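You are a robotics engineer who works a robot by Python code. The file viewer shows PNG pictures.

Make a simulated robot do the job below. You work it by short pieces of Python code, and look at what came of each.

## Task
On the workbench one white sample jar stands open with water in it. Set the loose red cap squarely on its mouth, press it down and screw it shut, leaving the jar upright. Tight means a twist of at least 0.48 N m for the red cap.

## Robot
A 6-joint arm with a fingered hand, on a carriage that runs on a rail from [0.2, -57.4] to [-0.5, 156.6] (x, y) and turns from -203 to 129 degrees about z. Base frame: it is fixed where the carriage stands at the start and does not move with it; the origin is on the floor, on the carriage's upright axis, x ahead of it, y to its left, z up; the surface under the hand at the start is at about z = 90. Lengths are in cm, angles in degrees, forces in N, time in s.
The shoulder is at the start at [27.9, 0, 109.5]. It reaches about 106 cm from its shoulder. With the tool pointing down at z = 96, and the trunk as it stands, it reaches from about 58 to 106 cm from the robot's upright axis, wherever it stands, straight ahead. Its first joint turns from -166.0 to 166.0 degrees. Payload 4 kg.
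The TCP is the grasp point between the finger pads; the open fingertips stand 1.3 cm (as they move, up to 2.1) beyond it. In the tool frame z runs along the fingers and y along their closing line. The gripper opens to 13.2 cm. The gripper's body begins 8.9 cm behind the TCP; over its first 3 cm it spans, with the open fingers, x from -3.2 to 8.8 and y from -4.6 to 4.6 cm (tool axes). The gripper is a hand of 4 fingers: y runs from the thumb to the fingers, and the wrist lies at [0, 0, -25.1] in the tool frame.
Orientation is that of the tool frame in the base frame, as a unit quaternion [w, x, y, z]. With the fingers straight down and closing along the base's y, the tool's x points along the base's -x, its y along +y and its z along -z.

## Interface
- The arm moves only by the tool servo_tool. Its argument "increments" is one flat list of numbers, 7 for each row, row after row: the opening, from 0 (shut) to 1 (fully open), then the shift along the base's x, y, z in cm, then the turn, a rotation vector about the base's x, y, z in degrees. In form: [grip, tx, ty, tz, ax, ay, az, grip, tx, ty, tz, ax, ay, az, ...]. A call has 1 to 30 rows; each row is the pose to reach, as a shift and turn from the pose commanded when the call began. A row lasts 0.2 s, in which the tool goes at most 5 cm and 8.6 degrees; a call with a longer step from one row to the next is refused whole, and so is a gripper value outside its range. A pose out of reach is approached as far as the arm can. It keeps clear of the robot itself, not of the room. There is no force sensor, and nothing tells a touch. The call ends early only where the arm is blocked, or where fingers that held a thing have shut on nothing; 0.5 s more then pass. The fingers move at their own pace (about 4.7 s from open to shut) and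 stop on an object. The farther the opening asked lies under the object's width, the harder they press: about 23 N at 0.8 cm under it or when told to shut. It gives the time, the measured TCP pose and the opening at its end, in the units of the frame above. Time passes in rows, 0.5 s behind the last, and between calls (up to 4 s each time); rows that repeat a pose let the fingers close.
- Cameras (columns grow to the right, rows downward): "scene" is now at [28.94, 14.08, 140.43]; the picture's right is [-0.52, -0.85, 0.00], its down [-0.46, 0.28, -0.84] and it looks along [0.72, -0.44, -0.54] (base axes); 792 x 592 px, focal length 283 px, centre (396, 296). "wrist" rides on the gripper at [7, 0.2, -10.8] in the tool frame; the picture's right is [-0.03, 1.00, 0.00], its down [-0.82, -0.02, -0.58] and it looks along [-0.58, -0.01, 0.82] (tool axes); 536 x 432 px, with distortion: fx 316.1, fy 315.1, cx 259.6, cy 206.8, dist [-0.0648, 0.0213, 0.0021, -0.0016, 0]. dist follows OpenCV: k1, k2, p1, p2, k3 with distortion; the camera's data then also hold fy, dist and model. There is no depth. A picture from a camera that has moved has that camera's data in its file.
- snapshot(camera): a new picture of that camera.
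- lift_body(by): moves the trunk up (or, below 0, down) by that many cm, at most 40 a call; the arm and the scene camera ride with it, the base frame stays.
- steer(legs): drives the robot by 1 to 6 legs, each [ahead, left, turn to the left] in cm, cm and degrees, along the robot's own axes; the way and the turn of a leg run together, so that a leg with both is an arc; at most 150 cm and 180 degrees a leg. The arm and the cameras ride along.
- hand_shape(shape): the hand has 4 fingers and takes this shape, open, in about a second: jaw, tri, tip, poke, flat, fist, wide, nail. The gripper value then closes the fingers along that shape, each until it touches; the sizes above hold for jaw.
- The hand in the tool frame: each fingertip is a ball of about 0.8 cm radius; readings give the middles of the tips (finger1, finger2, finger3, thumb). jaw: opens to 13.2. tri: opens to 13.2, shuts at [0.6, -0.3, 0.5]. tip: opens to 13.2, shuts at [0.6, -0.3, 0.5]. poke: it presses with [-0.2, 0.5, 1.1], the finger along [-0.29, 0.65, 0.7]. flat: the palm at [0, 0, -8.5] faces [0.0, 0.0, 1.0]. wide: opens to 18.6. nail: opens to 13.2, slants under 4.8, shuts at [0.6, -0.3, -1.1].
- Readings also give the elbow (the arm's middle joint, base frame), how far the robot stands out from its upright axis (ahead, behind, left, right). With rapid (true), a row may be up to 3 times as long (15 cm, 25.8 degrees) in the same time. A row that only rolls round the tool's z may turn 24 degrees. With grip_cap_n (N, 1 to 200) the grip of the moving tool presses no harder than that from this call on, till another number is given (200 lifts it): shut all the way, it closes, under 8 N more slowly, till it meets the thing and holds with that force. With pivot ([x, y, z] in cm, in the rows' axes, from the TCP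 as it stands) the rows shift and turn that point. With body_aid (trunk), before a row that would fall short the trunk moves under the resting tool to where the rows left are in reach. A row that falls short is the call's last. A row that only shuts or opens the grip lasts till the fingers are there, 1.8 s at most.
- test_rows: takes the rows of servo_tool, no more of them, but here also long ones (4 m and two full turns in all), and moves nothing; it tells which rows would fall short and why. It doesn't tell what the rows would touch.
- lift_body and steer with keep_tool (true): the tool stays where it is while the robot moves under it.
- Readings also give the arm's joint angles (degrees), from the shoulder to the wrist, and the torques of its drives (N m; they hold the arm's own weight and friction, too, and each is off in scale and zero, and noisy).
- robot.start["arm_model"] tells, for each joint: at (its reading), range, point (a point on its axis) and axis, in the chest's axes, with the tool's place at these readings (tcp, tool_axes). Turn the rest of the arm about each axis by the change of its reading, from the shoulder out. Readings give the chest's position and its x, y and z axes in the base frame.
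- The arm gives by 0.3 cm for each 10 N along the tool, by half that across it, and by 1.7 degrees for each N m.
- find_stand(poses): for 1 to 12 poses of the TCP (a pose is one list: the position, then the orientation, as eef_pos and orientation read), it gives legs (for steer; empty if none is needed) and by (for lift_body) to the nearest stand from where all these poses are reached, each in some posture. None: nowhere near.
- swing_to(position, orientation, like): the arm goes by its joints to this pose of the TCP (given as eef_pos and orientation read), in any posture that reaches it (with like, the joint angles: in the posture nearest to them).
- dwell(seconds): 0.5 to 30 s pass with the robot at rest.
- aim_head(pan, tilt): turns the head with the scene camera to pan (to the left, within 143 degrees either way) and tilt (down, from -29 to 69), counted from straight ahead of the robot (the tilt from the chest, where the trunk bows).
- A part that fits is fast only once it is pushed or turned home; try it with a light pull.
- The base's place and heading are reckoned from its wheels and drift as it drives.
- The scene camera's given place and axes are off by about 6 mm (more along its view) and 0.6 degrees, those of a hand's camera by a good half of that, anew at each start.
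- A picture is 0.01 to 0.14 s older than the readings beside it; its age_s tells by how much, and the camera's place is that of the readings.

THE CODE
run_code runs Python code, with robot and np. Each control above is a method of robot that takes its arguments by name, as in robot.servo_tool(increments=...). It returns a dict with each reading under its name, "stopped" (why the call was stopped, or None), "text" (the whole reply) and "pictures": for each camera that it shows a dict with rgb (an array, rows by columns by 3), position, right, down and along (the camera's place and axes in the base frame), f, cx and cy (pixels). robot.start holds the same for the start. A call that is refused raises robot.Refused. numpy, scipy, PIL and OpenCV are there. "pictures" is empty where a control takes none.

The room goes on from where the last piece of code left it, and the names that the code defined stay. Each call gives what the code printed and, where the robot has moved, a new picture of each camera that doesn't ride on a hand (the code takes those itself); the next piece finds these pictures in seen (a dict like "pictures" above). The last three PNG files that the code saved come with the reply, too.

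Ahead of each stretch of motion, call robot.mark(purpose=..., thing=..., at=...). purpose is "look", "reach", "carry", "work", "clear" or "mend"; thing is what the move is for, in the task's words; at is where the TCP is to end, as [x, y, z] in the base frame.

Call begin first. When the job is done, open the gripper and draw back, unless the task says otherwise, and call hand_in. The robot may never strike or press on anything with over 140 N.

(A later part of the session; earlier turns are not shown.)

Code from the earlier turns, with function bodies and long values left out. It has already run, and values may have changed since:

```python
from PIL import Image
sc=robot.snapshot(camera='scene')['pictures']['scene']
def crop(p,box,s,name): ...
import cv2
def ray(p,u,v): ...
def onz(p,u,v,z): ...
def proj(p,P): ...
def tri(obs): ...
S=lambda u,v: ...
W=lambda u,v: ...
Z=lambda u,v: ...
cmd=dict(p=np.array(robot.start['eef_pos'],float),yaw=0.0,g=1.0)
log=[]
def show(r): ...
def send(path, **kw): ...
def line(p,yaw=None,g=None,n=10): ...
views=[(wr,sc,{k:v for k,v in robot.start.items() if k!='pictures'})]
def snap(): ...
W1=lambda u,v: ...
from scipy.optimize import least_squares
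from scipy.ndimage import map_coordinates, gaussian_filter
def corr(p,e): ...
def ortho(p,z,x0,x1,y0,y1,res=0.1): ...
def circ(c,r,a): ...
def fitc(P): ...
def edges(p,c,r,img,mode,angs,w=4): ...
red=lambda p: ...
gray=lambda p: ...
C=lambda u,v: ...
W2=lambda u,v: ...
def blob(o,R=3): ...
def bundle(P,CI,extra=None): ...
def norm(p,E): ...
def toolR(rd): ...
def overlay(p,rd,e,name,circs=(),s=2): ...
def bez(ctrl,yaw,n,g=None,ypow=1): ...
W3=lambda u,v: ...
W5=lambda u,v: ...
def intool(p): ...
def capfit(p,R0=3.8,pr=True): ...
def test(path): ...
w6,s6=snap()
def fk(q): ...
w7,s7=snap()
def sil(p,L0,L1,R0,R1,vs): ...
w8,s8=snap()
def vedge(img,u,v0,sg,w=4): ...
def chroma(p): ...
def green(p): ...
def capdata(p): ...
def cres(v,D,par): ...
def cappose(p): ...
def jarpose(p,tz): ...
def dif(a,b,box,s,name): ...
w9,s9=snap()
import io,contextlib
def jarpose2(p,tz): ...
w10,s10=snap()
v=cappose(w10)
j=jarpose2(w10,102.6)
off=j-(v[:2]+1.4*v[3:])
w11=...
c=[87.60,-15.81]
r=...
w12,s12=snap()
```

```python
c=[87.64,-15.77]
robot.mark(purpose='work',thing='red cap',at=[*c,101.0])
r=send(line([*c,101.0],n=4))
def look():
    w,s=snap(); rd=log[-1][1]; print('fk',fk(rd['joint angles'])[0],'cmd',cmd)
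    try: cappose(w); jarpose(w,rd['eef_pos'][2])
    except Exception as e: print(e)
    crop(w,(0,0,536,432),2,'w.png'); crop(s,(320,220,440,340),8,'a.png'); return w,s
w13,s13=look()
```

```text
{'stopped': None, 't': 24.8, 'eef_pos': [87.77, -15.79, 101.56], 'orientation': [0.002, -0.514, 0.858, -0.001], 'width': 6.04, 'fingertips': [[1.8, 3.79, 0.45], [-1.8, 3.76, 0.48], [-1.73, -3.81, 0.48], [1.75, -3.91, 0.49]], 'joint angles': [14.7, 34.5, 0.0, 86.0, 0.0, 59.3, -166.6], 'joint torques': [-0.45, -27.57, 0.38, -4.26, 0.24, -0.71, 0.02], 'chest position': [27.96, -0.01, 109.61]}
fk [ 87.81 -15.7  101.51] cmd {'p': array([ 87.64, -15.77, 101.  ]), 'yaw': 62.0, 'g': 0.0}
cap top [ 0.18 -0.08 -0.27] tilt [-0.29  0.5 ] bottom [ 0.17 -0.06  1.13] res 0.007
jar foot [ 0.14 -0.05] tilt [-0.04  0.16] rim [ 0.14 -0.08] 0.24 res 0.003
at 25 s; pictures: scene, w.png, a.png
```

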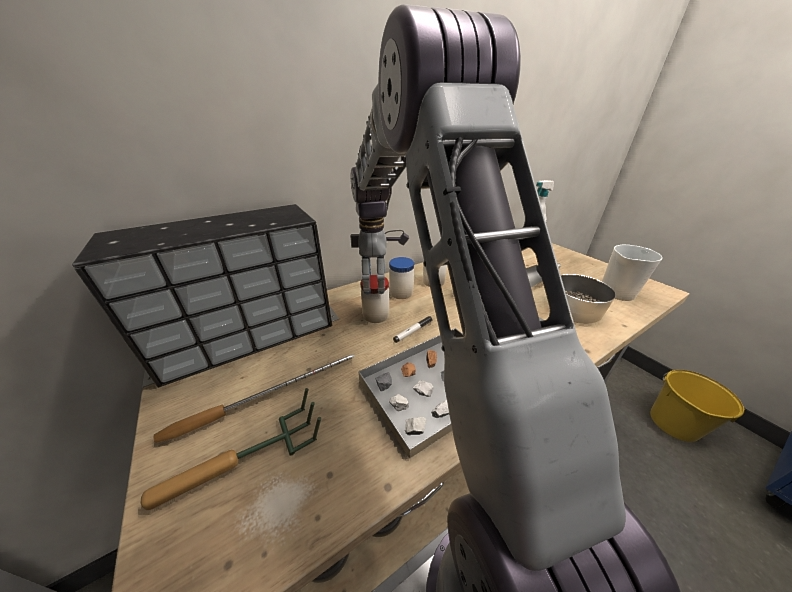

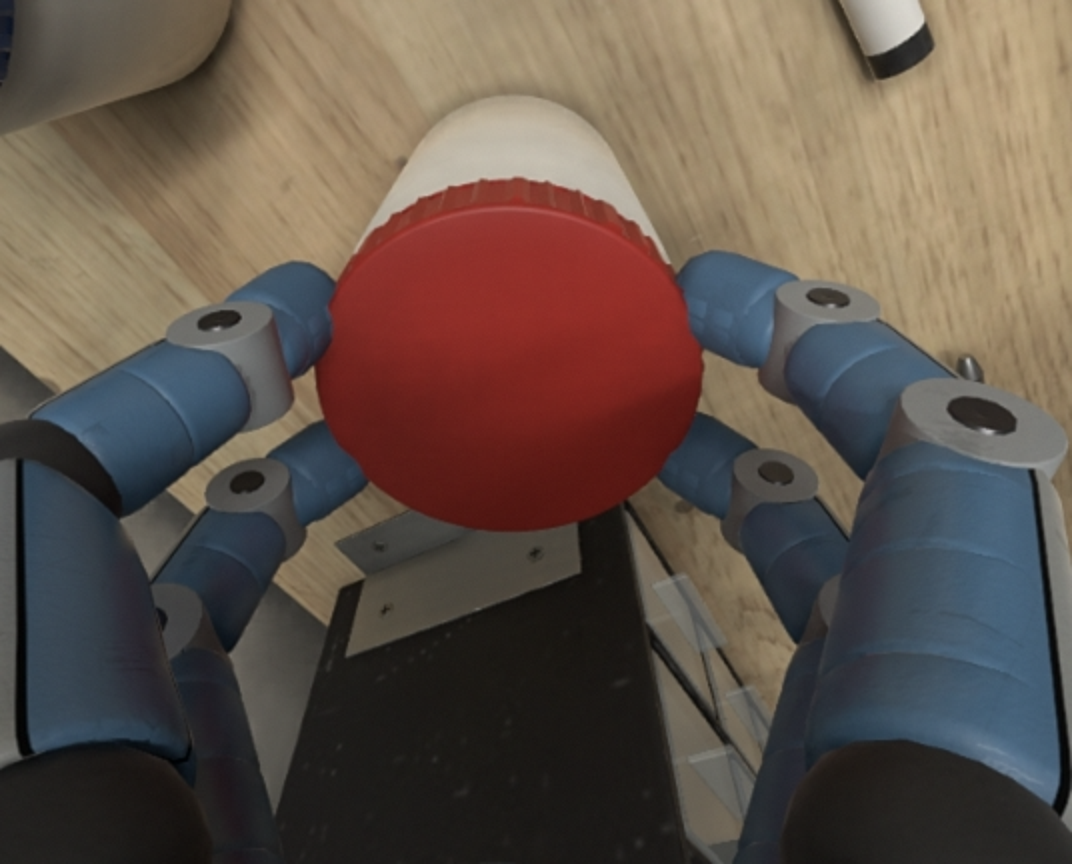

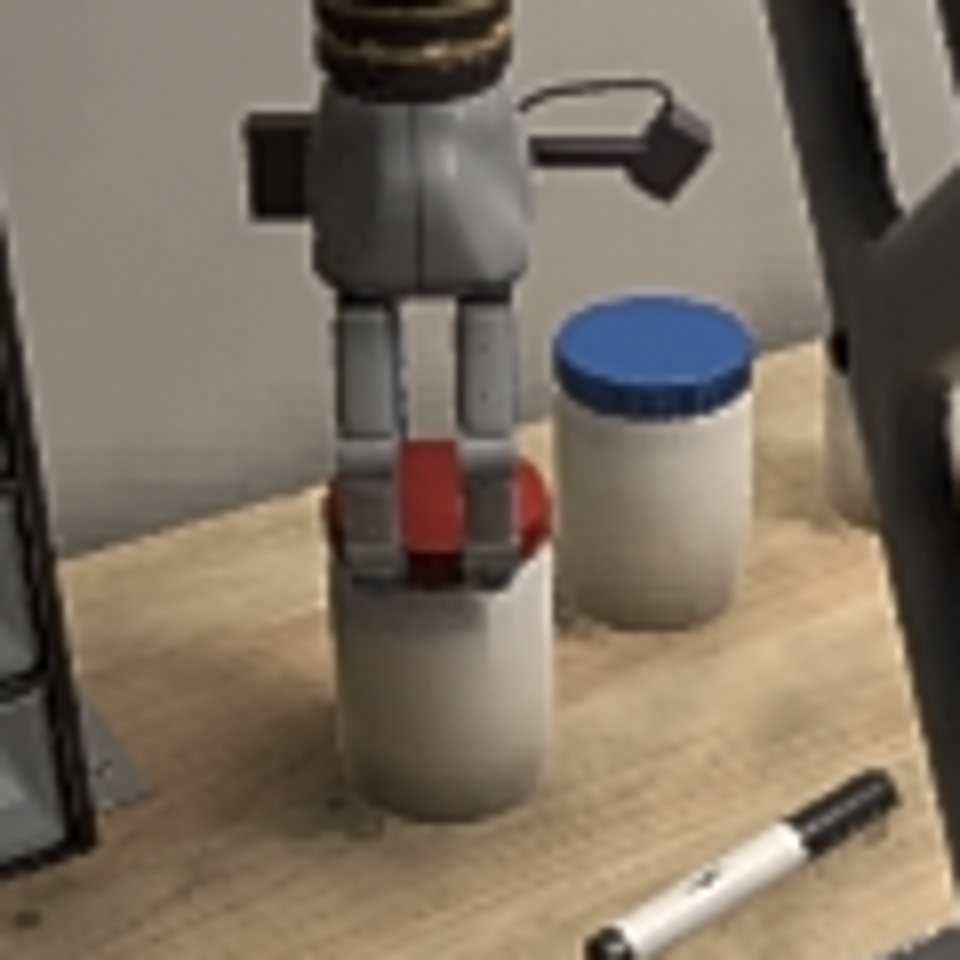

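```python
c=[87.67,-15.79]
path=[(0,[*c,100.9],57)]+[(0,[*c,100.9],y) for y in np.arange(47,-70,-12.)]+[(0,[*c,100.9],-68)]
r=send(path)
w14,s14=look()
```

```text
{'stopped': None, 't': 27.7, 'eef_pos': [87.75, -15.68, 101.25], 'orientation': [-0.001, 0.559, 0.829, -0.002], 'width': 6.04, 'fingertips': [[1.8, 3.79, 0.45], [-1.8, 3.76, 0.48], [-1.73, -3.81, 0.48], [1.89, -3.91, 0.52]], 'joint angles': [14.7, 34.8, 0.0, 85.7, -0.1, 59.7, -36.7], 'joint torques': [0.55, -30.32, 1.0, -4.0, 0.14, 0.38, 0.1], 'chest position': [27.99, -0.01, 109.6]}
fk [ 87.8  -15.73 101.37] cmd {'p': array([ 87.67, -15.79, 100.9 ]), 'yaw': -68.0, 'g': 0.0}
cap top [ 0.22 -0.08  0.05] tilt [-6.28 -0.61] bottom [ 0.07 -0.09  1.45] res 0.018
jar foot [ 0.13 -0.08] tilt [-0.85  0.16] rim [ 0.29 -0.11] -0.07 res 0.019
at 28 s; pictures: scene, w.png, a.png
```

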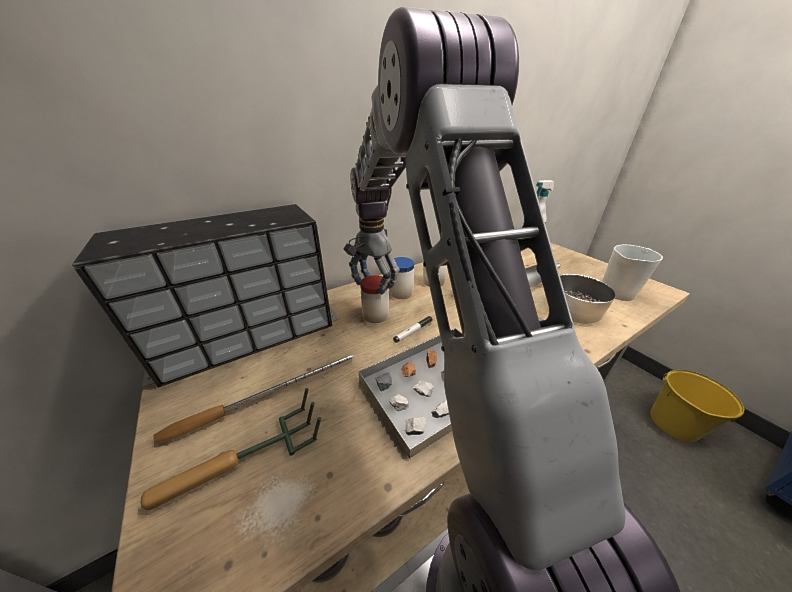

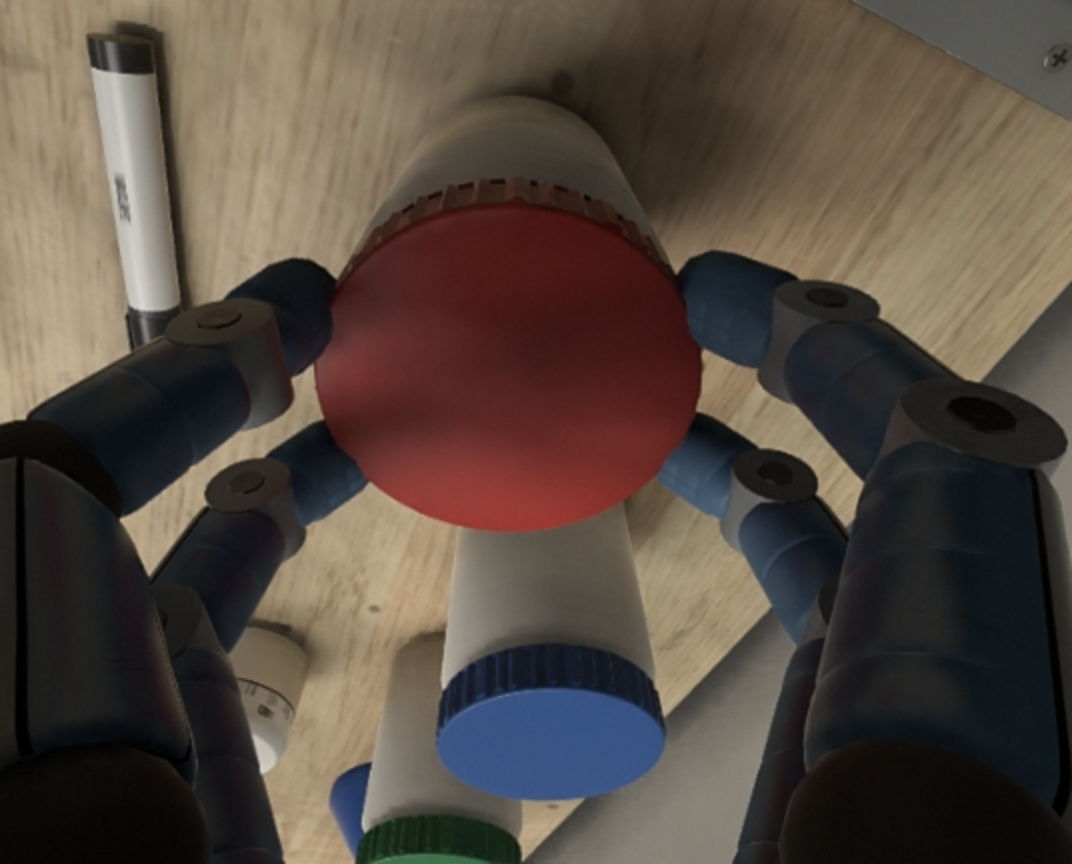

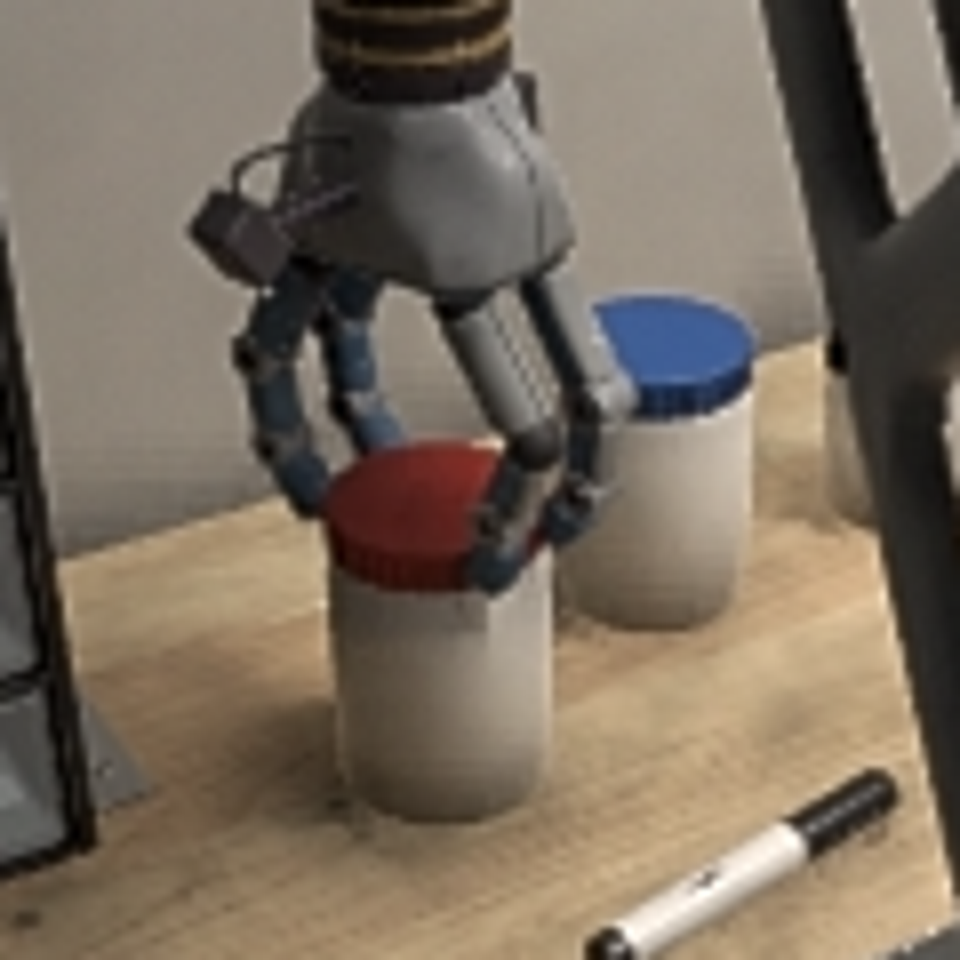

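```python
path=[(0,[*c,100.6],-73)]+[(0,[*c,100.6],y) for y in np.arange(-84,-181,-12.)]+[(0,[*c,100.6],-186)]
r=send(path)
w15,s15=look()
```

```text
{'stopped': None, 't': 30.4, 'eef_pos': [87.76, -15.77, 101.25], 'orientation': [-0.002, 0.999, -0.051, 0.003], 'width': 6.06, 'fingertips': [[1.8, 3.79, 0.45], [-1.8, 3.76, 0.48], [-1.73, -3.81, 0.48], [1.89, -3.91, 0.52]], 'joint angles': [14.8, 34.7, 0.0, 86.2, 0.3, 58.8, 80.9], 'joint torques': [2.55, -26.11, 0.69, -3.97, -0.58, -0.57, 0.05], 'chest position': [27.96, 0.01, 109.61]}
fk [ 87.86 -15.71 101.18] cmd {'p': array([ 87.67, -15.79, 100.6 ]), 'yaw': -186.0, 'g': 0.0}
cap top [ 0.2  -0.15 -0.27] tilt [-1.09  1.07] bottom [ 0.17 -0.12  1.13] res 0.011
jar foot [ 0.04 -0.1 ] tilt [-1.03 -0.29] rim [ 0.23 -0.05] -0.07 res 0.006
at 30 s; pictures: scene, w.png, a.png
```

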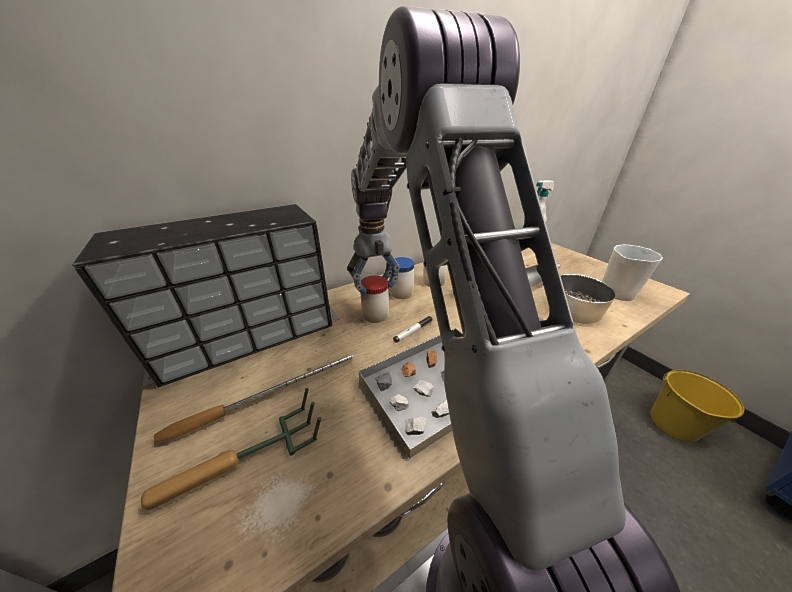

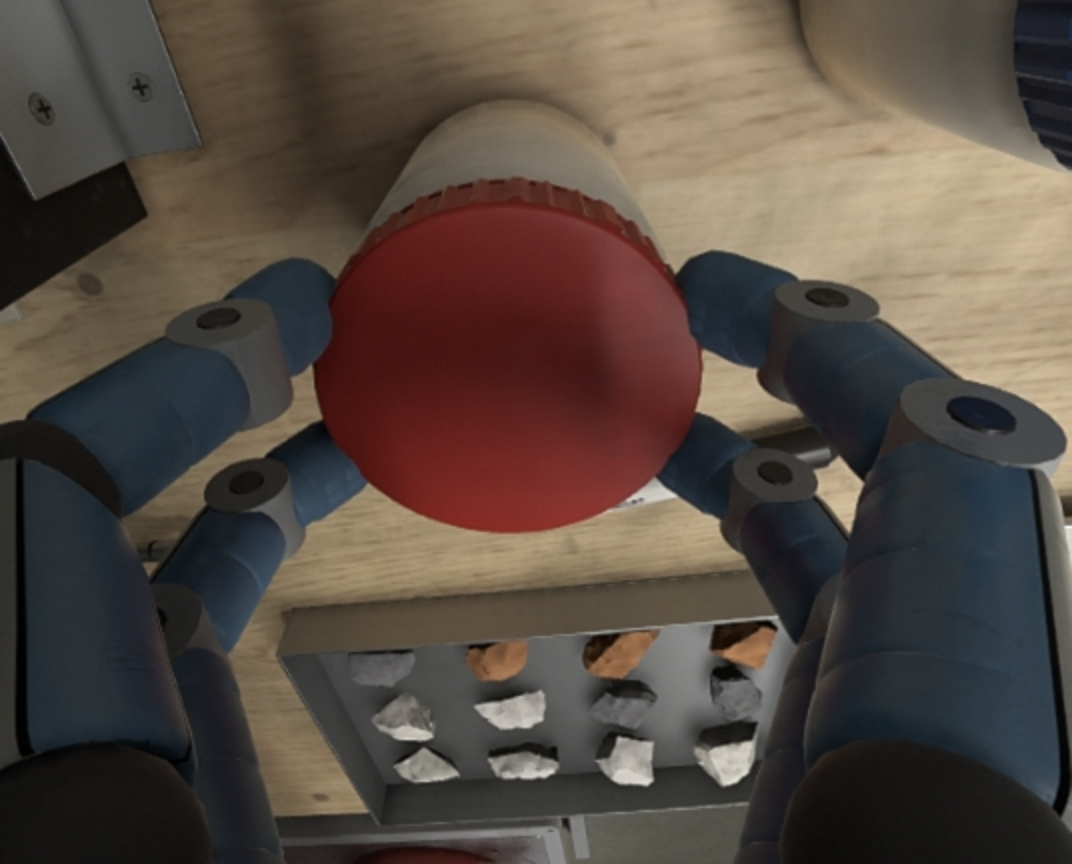

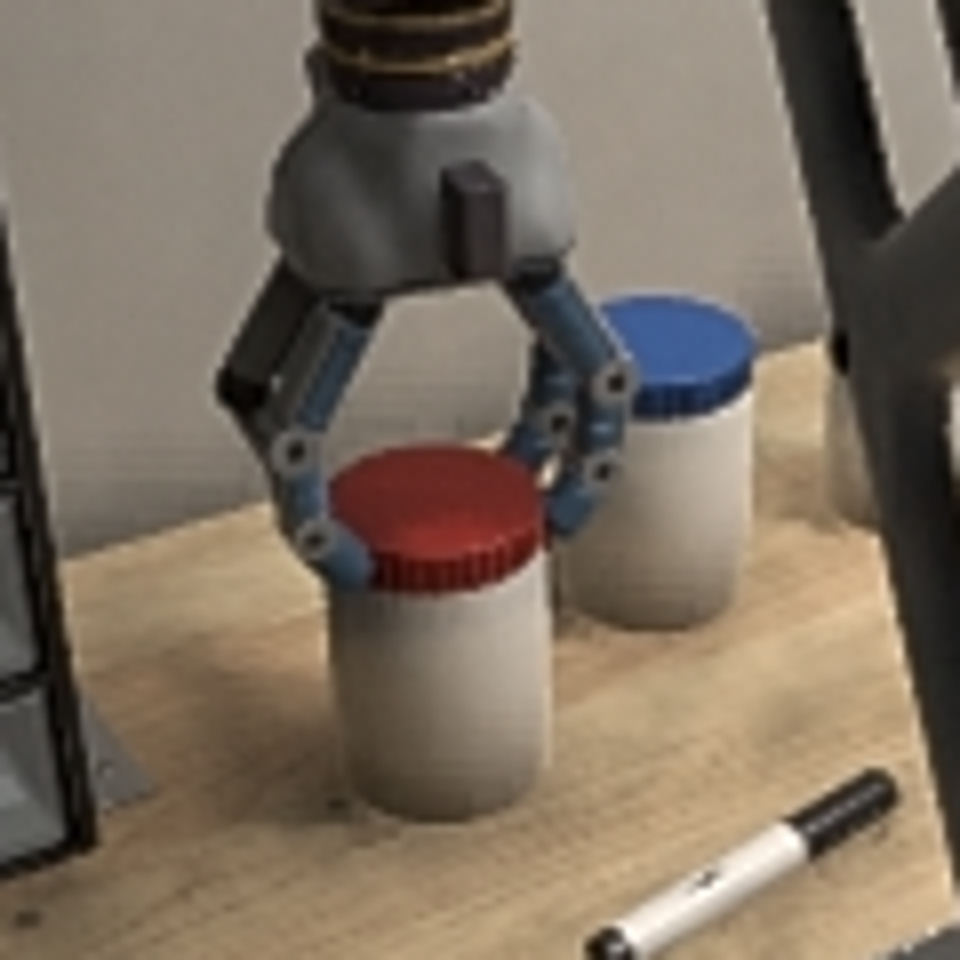

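```python
def turn(d,z,step=8):
    n=int(np.ceil(abs(d)/step)); y0=cmd['yaw']; z0=cmd['p'][2]
    return send([(0,[*c,z0+(z-z0)*min(1,i/2)],y0-d*i/n) for i in range(1,n+1)])
r=turn(36,100.35)
if r['joint torques'][6]<.22:
    r=turn(24,100.3)
    if r['joint torques'][6]<.22: r=turn(24,100.28)
w16,s16=look()
```

```text
{'stopped': None, 't': 31.9, 'eef_pos': [87.74, -15.67, 101.24], 'orientation': [-0.001, 0.936, -0.353, 0.002], 'width': 6.06, 'fingertips': [[1.8, 3.79, 0.45], [-1.8, 3.76, 0.48], [-1.73, -3.81, 0.48], [1.89, -3.91, 0.52]], 'joint angles': [14.8, 34.9, 0.0, 85.9, 0.2, 59.1, 116.5], 'joint torques': [1.47, -22.78, 0.52, -2.08, -0.1, 0.25, 0.2], 'chest position': [27.95, 0.0, 109.61]}
{'stopped': None, 't': 32.9, 'eef_pos': [87.72, -15.65, 101.24], 'orientation': [-0.002, 0.842, -0.54, 0.005], 'width': 6.06, 'fingertips': [[1.8, 3.79, 0.45], [-1.8, 3.76, 0.48], [-1.73, -3.81, 0.48], [1.89, -3.91, 0.52]], 'joint angles': [14.7, 34.7, 0.0, 86.2, 0.0, 58.6, 140.7], 'joint torques': [0.9, -21.39, 0.57, -1.73, 0.13, -0.04, 0.17], 'chest position': [27.84, -0.04, 109.57]}
{'stopped': None, 't': 33.8, 'eef_pos': [87.74, -15.69, 101.23], 'orientation': [-0.001, 0.71, -0.704, 0.002], 'width': 6.06, 'fingertips': [[1.8, 3.79, 0.45], [-1.8, 3.76, 0.48], [-1.73, -3.81, 0.48], [1.89, -3.91, 0.52]], 'joint angles': [14.7, 34.9, 0.0, 85.9, 0.0, 59.0, 164.8], 'joint torques': [1.31, -21.87, 0.68, -1.46, 0.28, -0.07, 0.2], 'chest position': [27.84, -0.05, 109.57]}
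fk [ 87.95 -15.74 101.14] cmd {'p': array([ 87.67, -15.79, 100.28]), 'yaw': -270.0, 'g': 0.0}
cap top [ 0.19 -0.08 -0.31] tilt [-0.44 -0.12] bottom [ 0.17 -0.08  1.09] res 0.006
jar foot [ 0.11 -0.06] tilt [-0.25  0.17] rim [ 0.15 -0.09] -0.09 res 0.004
at 34 s; pictures: scene, w.png, a.png
```

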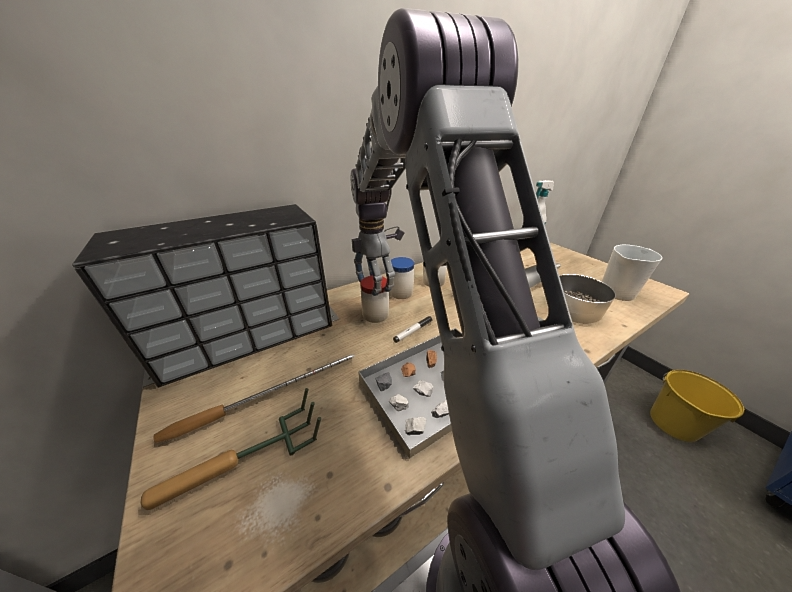

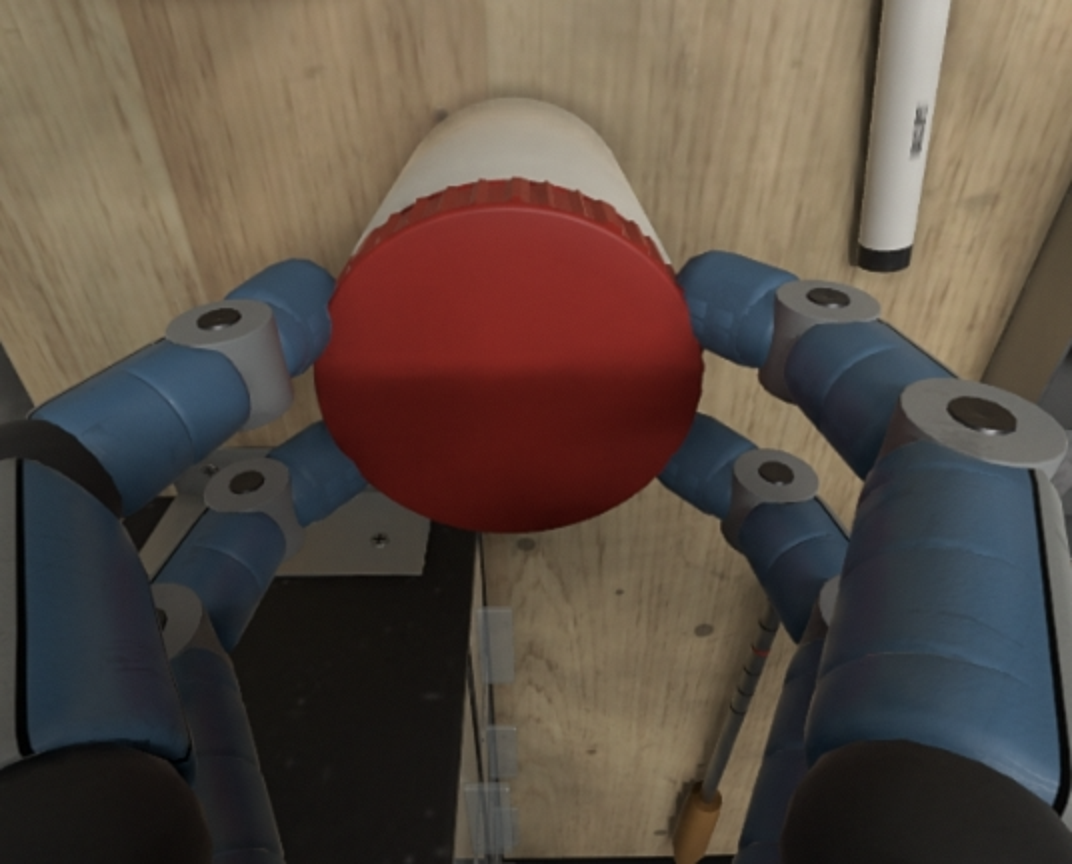

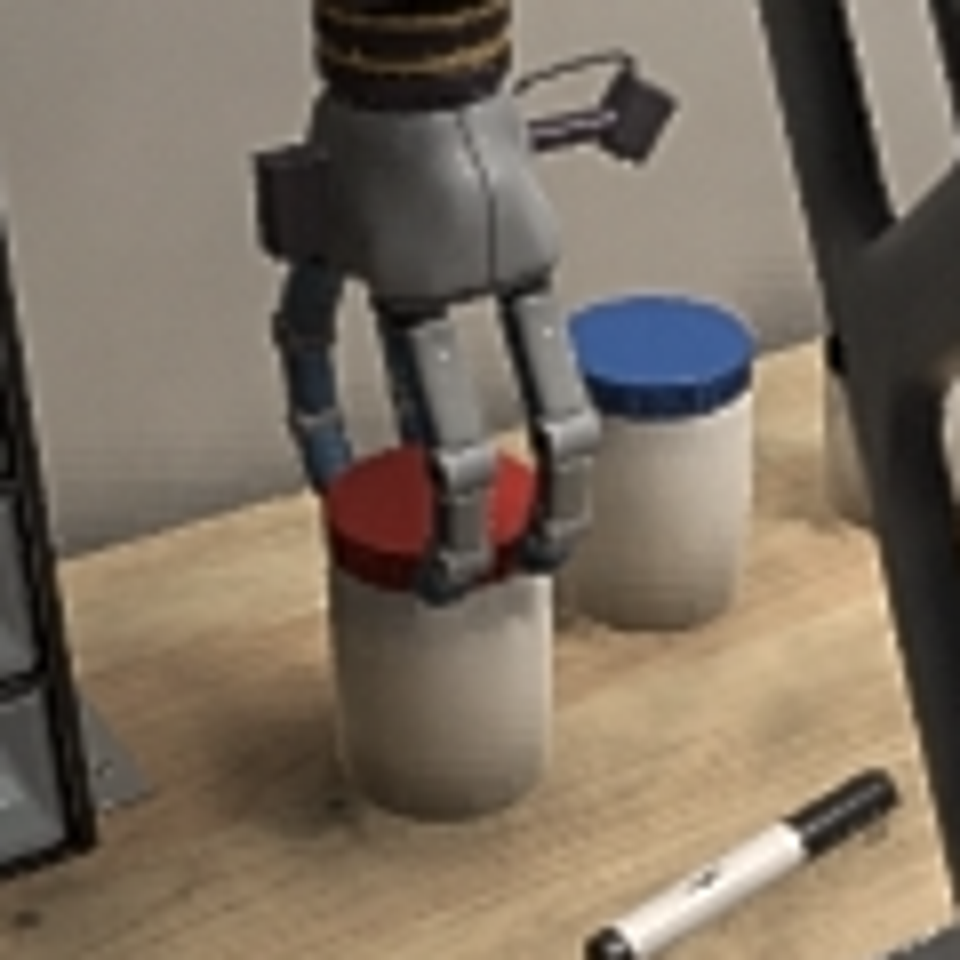

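```python
def unwrap(p,tz,yaw,cf=(.13,-.07),img=None):
    q=intool(p); a=np.radians(np.arange(-55,55,.25)); zs=np.arange(90.7,99.5,.05)
    A_,Z_=np.meshgrid(a,zs[::-1]); Pn=np.stack([cf[0]+3.94*np.cos(A_),cf[1]+3.94*np.sin(A_),tz-Z_],-1)
    uv=proj(q,Pn.reshape(-1,3)).reshape(*A_.shape,2).astype(np.float32)
    g=(p['rgb'] if img is None else img).astype(np.float32).mean(2); return cv2.remap(g,uv[...,0],uv[...,1],cv2.INTER_CUBIC)
ww=[robot.snapshot(camera='wrist')['pictures']['wrist']['rgb'].astype(float) for _ in range(6)]
print('frame noise',np.std(ww[0]-ww[1]))
def hp(g,s=5,k=25): return np.clip(128+k*(gaussian_filter(g,.6)-gaussian_filter(g,s))*150/gaussian_filter(g,s),0,255).astype(np.uint8)
t=[cv2.resize(hp(im.astype(float).mean(2),2.5)[40:115,175:340],None,fx=6,fy=6,interpolation=cv2.INTER_CUBIC) for im in (w13['rgb'],np.mean(ww,0))]
Image.fromarray(np.vstack(t)).save('w.png')
t=[cv2.resize(hp(p['rgb'].astype(float).mean(2),2,14)[288:326,358:394],None,fx=9,fy=9,interpolation=cv2.INTER_CUBIC) for p in (sc,s12,s13,s14,s15,s16)]
Image.fromarray(np.vstack([np.hstack(t[:3]),np.hstack(t[3:])])).save('a.png')
for cc,rd in log[-9:]:
    print(cc['p'][2],cc['yaw'],rd['eef_pos'][2],round(fk(rd['joint angles'])[0][2]+rd['chest position'][2]-109.6,2),rd['joint torques'],rd['chest axes'][0])
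print([round(float(v[0]['position'][2]),2) for v in views[-6:]])
print(log[-1][1]['text'])
```

```text
frame noise 2.6804705510686104
102.5 62.0 102.65 102.8 [1.54, -36.63, 0.87, -7.03, -0.18, 0.04, -0.07] [1.0, 0.0, 0.0]
101.8 62.0 102.34 102.4 [1.1, -26.33, 0.7, -3.95, 0.01, -0.62, -0.07] [1.0, 0.0, 0.0004]
101.85 62.0 101.97 102.02 [1.35, -37.29, 0.85, -6.57, -0.23, -0.1, -0.01] [1.0, 0.0, 0.0]
101.0 62.0 101.56 101.52 [-0.45, -27.57, 0.38, -4.26, 0.24, -0.71, 0.02] [1.0, -0.0001, 0.0004]
100.9 -68.0 101.25 101.37 [0.55, -30.32, 1.0, -4.0, 0.14, 0.38, 0.1] [1.0, 0.0, 0.0001]
100.6 -186.0 101.25 101.19 [2.55, -26.11, 0.69, -3.97, -0.58, -0.57, 0.05] [1.0, 0.0002, 0.0004]
100.35 -222.0 101.24 101.15 [1.47, -22.78, 0.52, -2.08, -0.1, 0.25, 0.2] [1.0, 0.0, 0.0005]
100.3 -246.0 101.24 101.15 [0.9, -21.39, 0.57, -1.73, 0.13, -0.04, 0.17] [1.0, 0.0, 0.0006]
100.28 -270.0 101.23 101.11 [1.31, -21.87, 0.68, -1.46, 0.28, -0.07, 0.2] [1.0, -0.0001, 0.0005]
[113.06, 112.56, 112.22, 112.03, 111.91, 111.89]
t: 33.8
eef_pos: [87.74, -15.69, 101.23]
orientation: [-0.001, 0.71, -0.704, 0.002]
width: 6.06
shape: jaw
fingertips: [[1.8, 3.79, 0.45], [-1.8, 3.76, 0.48], [-1.73, -3.81, 0.48], [1.89, -3.91, 0.52]]
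joint angles: [14.7, 34.9, 0.0, 85.9, 0.0, 59.0, 164.8]
joint torques: [1.31, -21.87, 0.68, -1.46, 0.28, -0.07, 0.2]
elbow: [54.45, -7.16, 142.06]
joints allow a turn about the tool's z of: [0.0, -330.0]
trunk travel left (down, up): [-41.1, 21.7]
robot x, y, heading: [0.04, 0.27, -0.0]
stands out: [95.0, 30.0, 179.6, 80.5]
chest position: [27.84, -0.05, 109.57]
chest axes: [[1.0, -0.0001, 0.0005], [0.0001, 1.0, -0.0001], [-0.0005, 0.0001, 1.0]]
head pan, tilt: [-31.5, 32.9]
at 34 s; pictures: w.png, a.png
```

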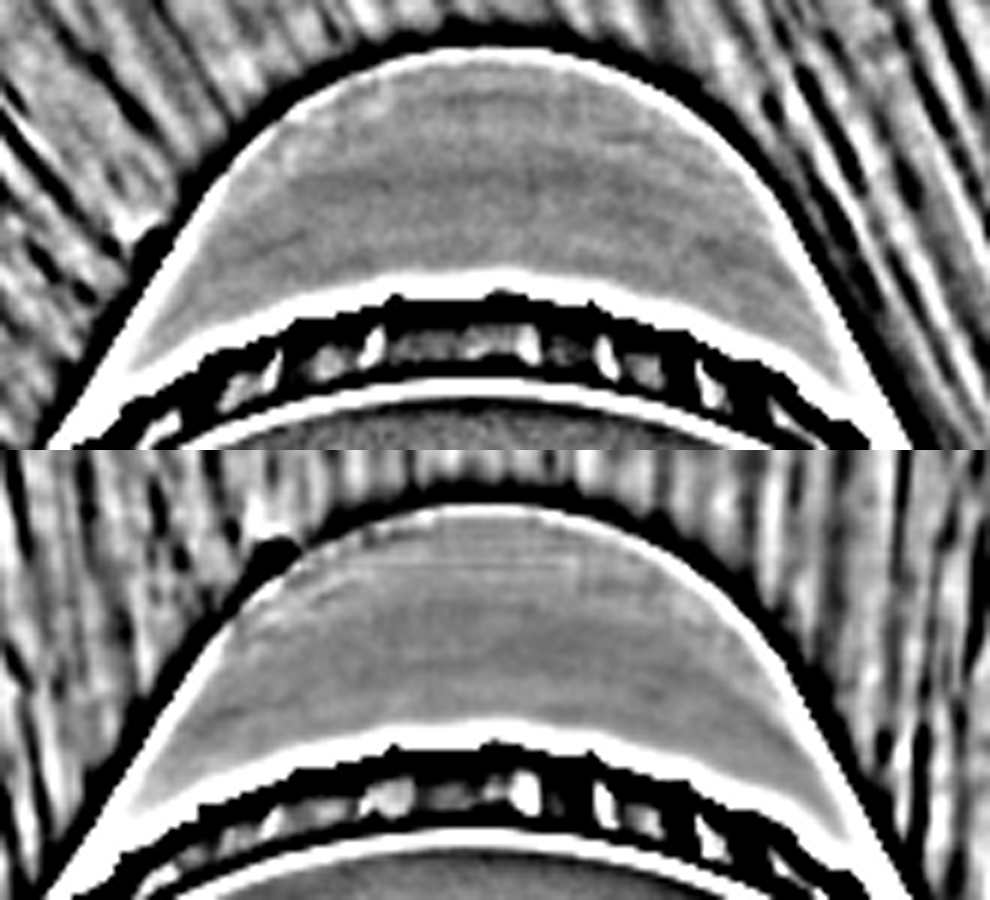

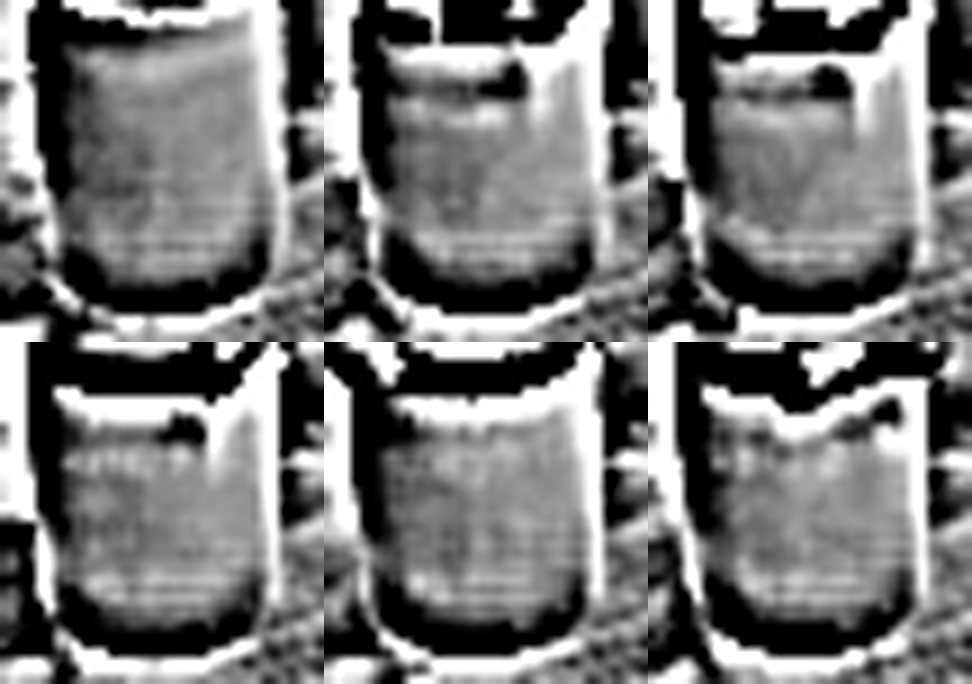

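```python
def tex(p,tz,cf,img=None):
    u=np.log(unwrap(p,tz,0,cf,img)); u=u[12:-14]
    h=gaussian_filter(u,(2,3))-gaussian_filter(u,(12,30)); return h
T0=[tex(p,tz,cf) for p,tz,cf in ((w7,102.37,(.3,-.05)),(w8,102.3,(.25,-.05)),(w9,102.6,(.3,-.12)),(w10,102.65,(.15,-.13)),(w11,102.35,(.1,-.05)),(w12,101.98,(.06,-.1)),(w13,101.53,(.14,-.07)))]
t0=np.mean(T0,0); t16=tex(w16,101.18,(.13,-.07),np.mean(ww,0)); t15=tex(w15,101.22,(.13,-.07)); t14=tex(w14,101.33,(.16,-.08))
Image.fromarray(cv2.resize(np.clip(128+9000*np.vstack([t0,t14,t15,t16]),0,255).astype(np.uint8),None,fx=2,fy=2)).save('w.png')
def xc(a,b):
    a=a[15:-10];b=b[15:-10]; a=a-a.mean(1,keepdims=True); b=b-b.mean(1,keepdims=True); out=[]
    for s in range(-320,321,2):
        A_=a[:,max(0,s):a.shape[1]+min(0,s)]; B_=b[:,max(0,-s):b.shape[1]+min(0,-s)]
        out.append((round(float(np.corrcoef(A_.ravel(),B_.ravel())[0,1]),2),s/4))
    return sorted(out)[::-1][:6]
print(xc(T0[0],T0[-1])); print(xc(t0,t16)); print(xc(t15,t16))
```

```text
[(0.65, -1.0), (0.65, -1.5), (0.64, -2.0), (0.62, -0.5), (0.61, -2.5), (0.59, 0.0)]
[(0.77, 0.0), (0.77, -0.5), (0.75, 0.5), (0.74, -1.0), (0.71, 1.0), (0.69, -1.5)]
[(0.63, 1.5), (0.62, 2.0), (0.62, 1.0), (0.6, 2.5), (0.59, 0.5), (0.56, 3.0)]
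at 34 s; pictures: w.png
```

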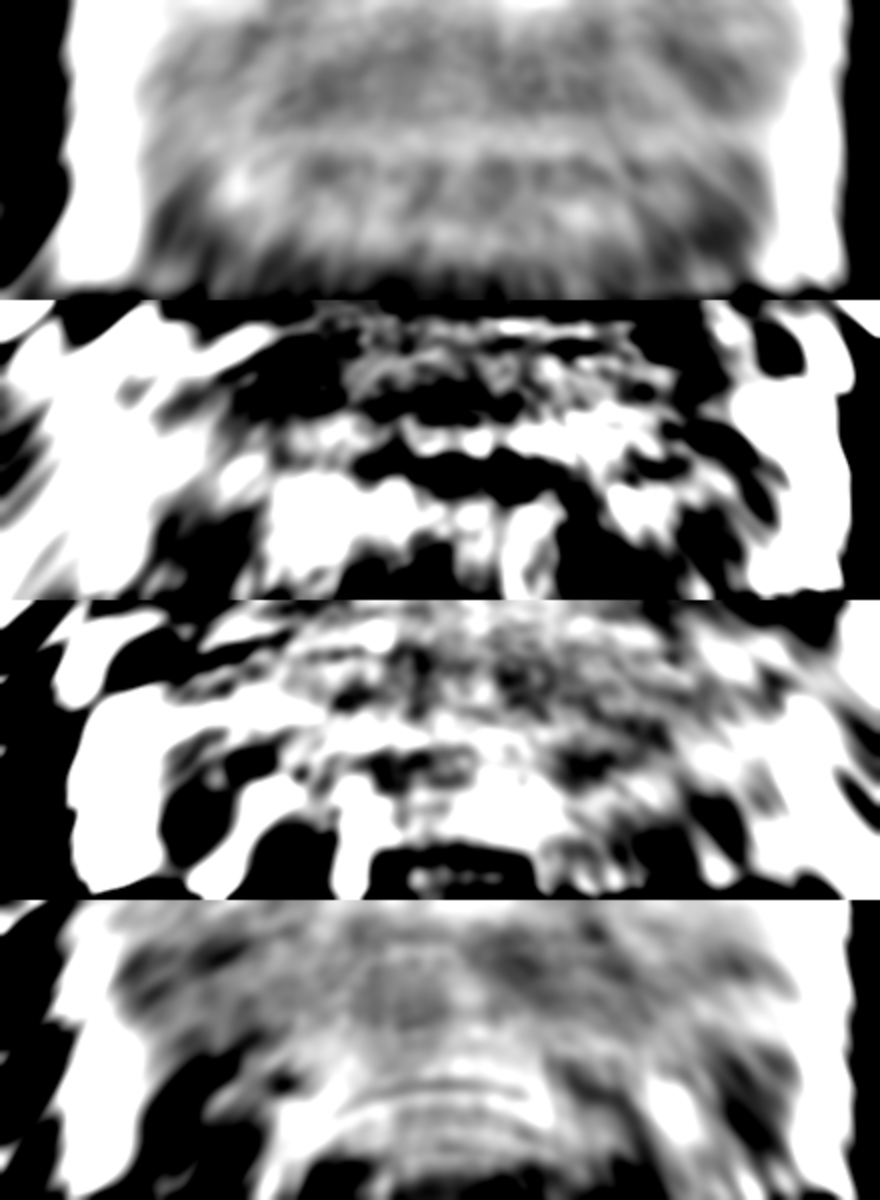

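```python
import matplotlib; matplotlib.use('Agg')
def footres(p,tz,img=None):
    q=intool(p); im=(p['rgb'] if img is None else img).astype(float); b=gaussian_filter(im.mean(2),.5); zf=tz-90.5
    cf=np.array([.13,-.07])
    for w in (6,2):
        an=np.arange(-42,42.1,.5); a=np.radians(an); U=proj(q,circ([*cf,zf],3.94,a)); O=proj(q,circ([*cf,zf],4.04,a))-U; O/=np.linalg.norm(O,axis=1)[:,None]
        s=np.arange(-w,w,.02); V=map_coordinates(b,[U[:,1:]+s*O[:,1:],U[:,:1]+s*O[:,:1]],order=3); G=np.clip(-np.gradient(V,axis=1),0,None); G=np.clip(G-.4*G.max(1,keepdims=True),0,None)
        E=U+O*((G*s).sum(1)/(G.sum(1)+1e-9))[:,None]; Q=np.array([onz(q,*e,zf) for e in E])
        f=least_squares(lambda c:np.linalg.norm(Q[:,:2]-c,axis=1)-3.94,cf,loss='soft_l1',f_scale=.02); cf=f.x
    r=f.fun-np.polyval(np.polyfit(an,f.fun,4),an); return an,r
def phase(p,tz,img=None,N=None):
    an,r=footres(p,tz,img); Ns=np.arange(16,100); F=np.array([np.mean(r*np.exp(-1j*n*np.radians(an))) for n in Ns]); i=abs(F).argmax() if N is None else N-16
    return int(Ns[i]),round(2*abs(F[i]),4),round(-np.degrees(np.angle(F[i]))/Ns[i],2),round(r.std(),4)
for p,tz in ((w6,105.2),(w7,102.37),(w9,102.6),(w10,102.65),(w12,101.98),(w13,101.53),(w14,101.33),(w15,101.22),(w16,101.18)): print(phase(p,tz))
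print(phase(w16,101.18,np.mean(ww,0)))
```

```text
Traceback (most recent call last):
  File "code29", line 1, in <module>
    import matplotlib; matplotlib.use('Agg')
    ^^^^^^^^^^^^^^^^^
ModuleNotFoundError: No module named 'matplotlib'
at 34 s; pictures: none, as the robot has not moved
```

```python
def footres(p,tz,img=None):
    q=intool(p); im=(p['rgb'] if img is None else img).astype(float); b=gaussian_filter(im.mean(2),.5); zf=tz-90.5
    cf=np.array([.13,-.07])
    for w in (6,2):
        an=np.arange(-42,42.1,.5); a=np.radians(an); U=proj(q,circ([*cf,zf],3.94,a)); O=proj(q,circ([*cf,zf],4.04,a))-U; O/=np.linalg.norm(O,axis=1)[:,None]
        s=np.arange(-w,w,.02); V=map_coordinates(b,[U[:,1:]+s*O[:,1:],U[:,:1]+s*O[:,:1]],order=3); G=np.clip(-np.gradient(V,axis=1),0,None); G=np.clip(G-.4*G.max(1,keepdims=True),0,None)
        E=U+O*((G*s).sum(1)/(G.sum(1)+1e-9))[:,None]; Q=np.array([onz(q,*e,zf) for e in E])
        f=least_squares(lambda c:np.linalg.norm(Q[:,:2]-c,axis=1)-3.94,cf,loss='soft_l1',f_scale=.02); cf=f.x
    r=f.fun-np.polyval(np.polyfit(an,f.fun,4),an); return an,r
def phase(p,tz,img=None,N=None):
    an,r=footres(p,tz,img); Ns=np.arange(16,100); F=np.array([np.mean(r*np.exp(-1j*n*np.radians(an))) for n in Ns]); i=abs(F).argmax() if N is None else N-16
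    return 'N %d amp %.4f phase %.2f sd %.4f'%(Ns[i],2*abs(F[i]),-np.degrees(np.angle(F[i]))/Ns[i],r.std())
LL=((w6,105.2),(w7,102.37),(w9,102.6),(w10,102.65),(w12,101.98),(w13,101.53),(w14,101.33),(w15,101.22),(w16,101.18))
for p,tz in LL: print(phase(p,tz))
print(phase(w16,101.18,np.mean(ww,0)))
```

```text
N 26 amp 0.0035 phase -6.06 sd 0.0070
N 49 amp 0.0051 phase 1.37 sd 0.0060
N 48 amp 0.0035 phase 0.91 sd 0.0053
N 48 amp 0.0031 phase 0.67 sd 0.0052
N 42 amp 0.0030 phase -2.41 sd 0.0049
N 48 amp 0.0035 phase 1.26 sd 0.0050
N 46 amp 0.0095 phase -2.27 sd 0.0192
N 40 amp 0.0023 phase -3.08 sd 0.0051
N 27 amp 0.0057 phase 6.28 sd 0.0094
N 27 amp 0.0063 phase 6.17 sd 0.0094
at 34 s; pictures: none, as the robot has not moved
```

```python
path=[(0,[*c,99.95],-270),(0,[*c,99.6],-270),(0,[*c,99.55],-271.5),(0,[*c,99.55],-273.5),(0,[*c,99.55],-275.5)]
test(path)
r=send(path)
w17,s17=look()
```

```text
every row is in reach
fingertips at the last pose, as now bent (base frame): [[83.8, -17.2, 99.1], [84.2, -13.6, 99.1], [91.7, -14.3, 99.1], [91.4, -18.0, 99.1]]
{'stopped': None, 't': 35.1, 'eef_pos': [87.9, -15.81, 101.12], 'orientation': [0.002, -0.678, 0.735, -0.002], 'width': 6.02, 'fingertips': [[1.82, 3.85, 0.39], [-1.88, 3.78, 0.42], [-1.81, -3.81, 0.41], [1.76, -3.74, 0.57]], 'joint angles': [14.8, 35.1, 0.0, 85.6, 0.1, 59.0, 169.9], 'joint torques': [2.1, -9.95, 0.56, 0.64, 0.03, -1.3, 0.27], 'chest position': [27.8, -0.03, 109.58]}
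fk [ 88.11 -15.85 101.1 ] cmd {'p': array([ 87.67, -15.79,  99.55]), 'yaw': -275.5, 'g': 0.0}
cap top [ 0.18 -0.06 -0.37] tilt [-0.45  0.08] bottom [ 0.17 -0.06  1.03] res 0.006
jar foot [ 0.11 -0.02] tilt [-0.18  0.24] rim [ 0.15 -0.06] -0.2 res 0.004
at 35 s; pictures: scene, w.png, a.png
```

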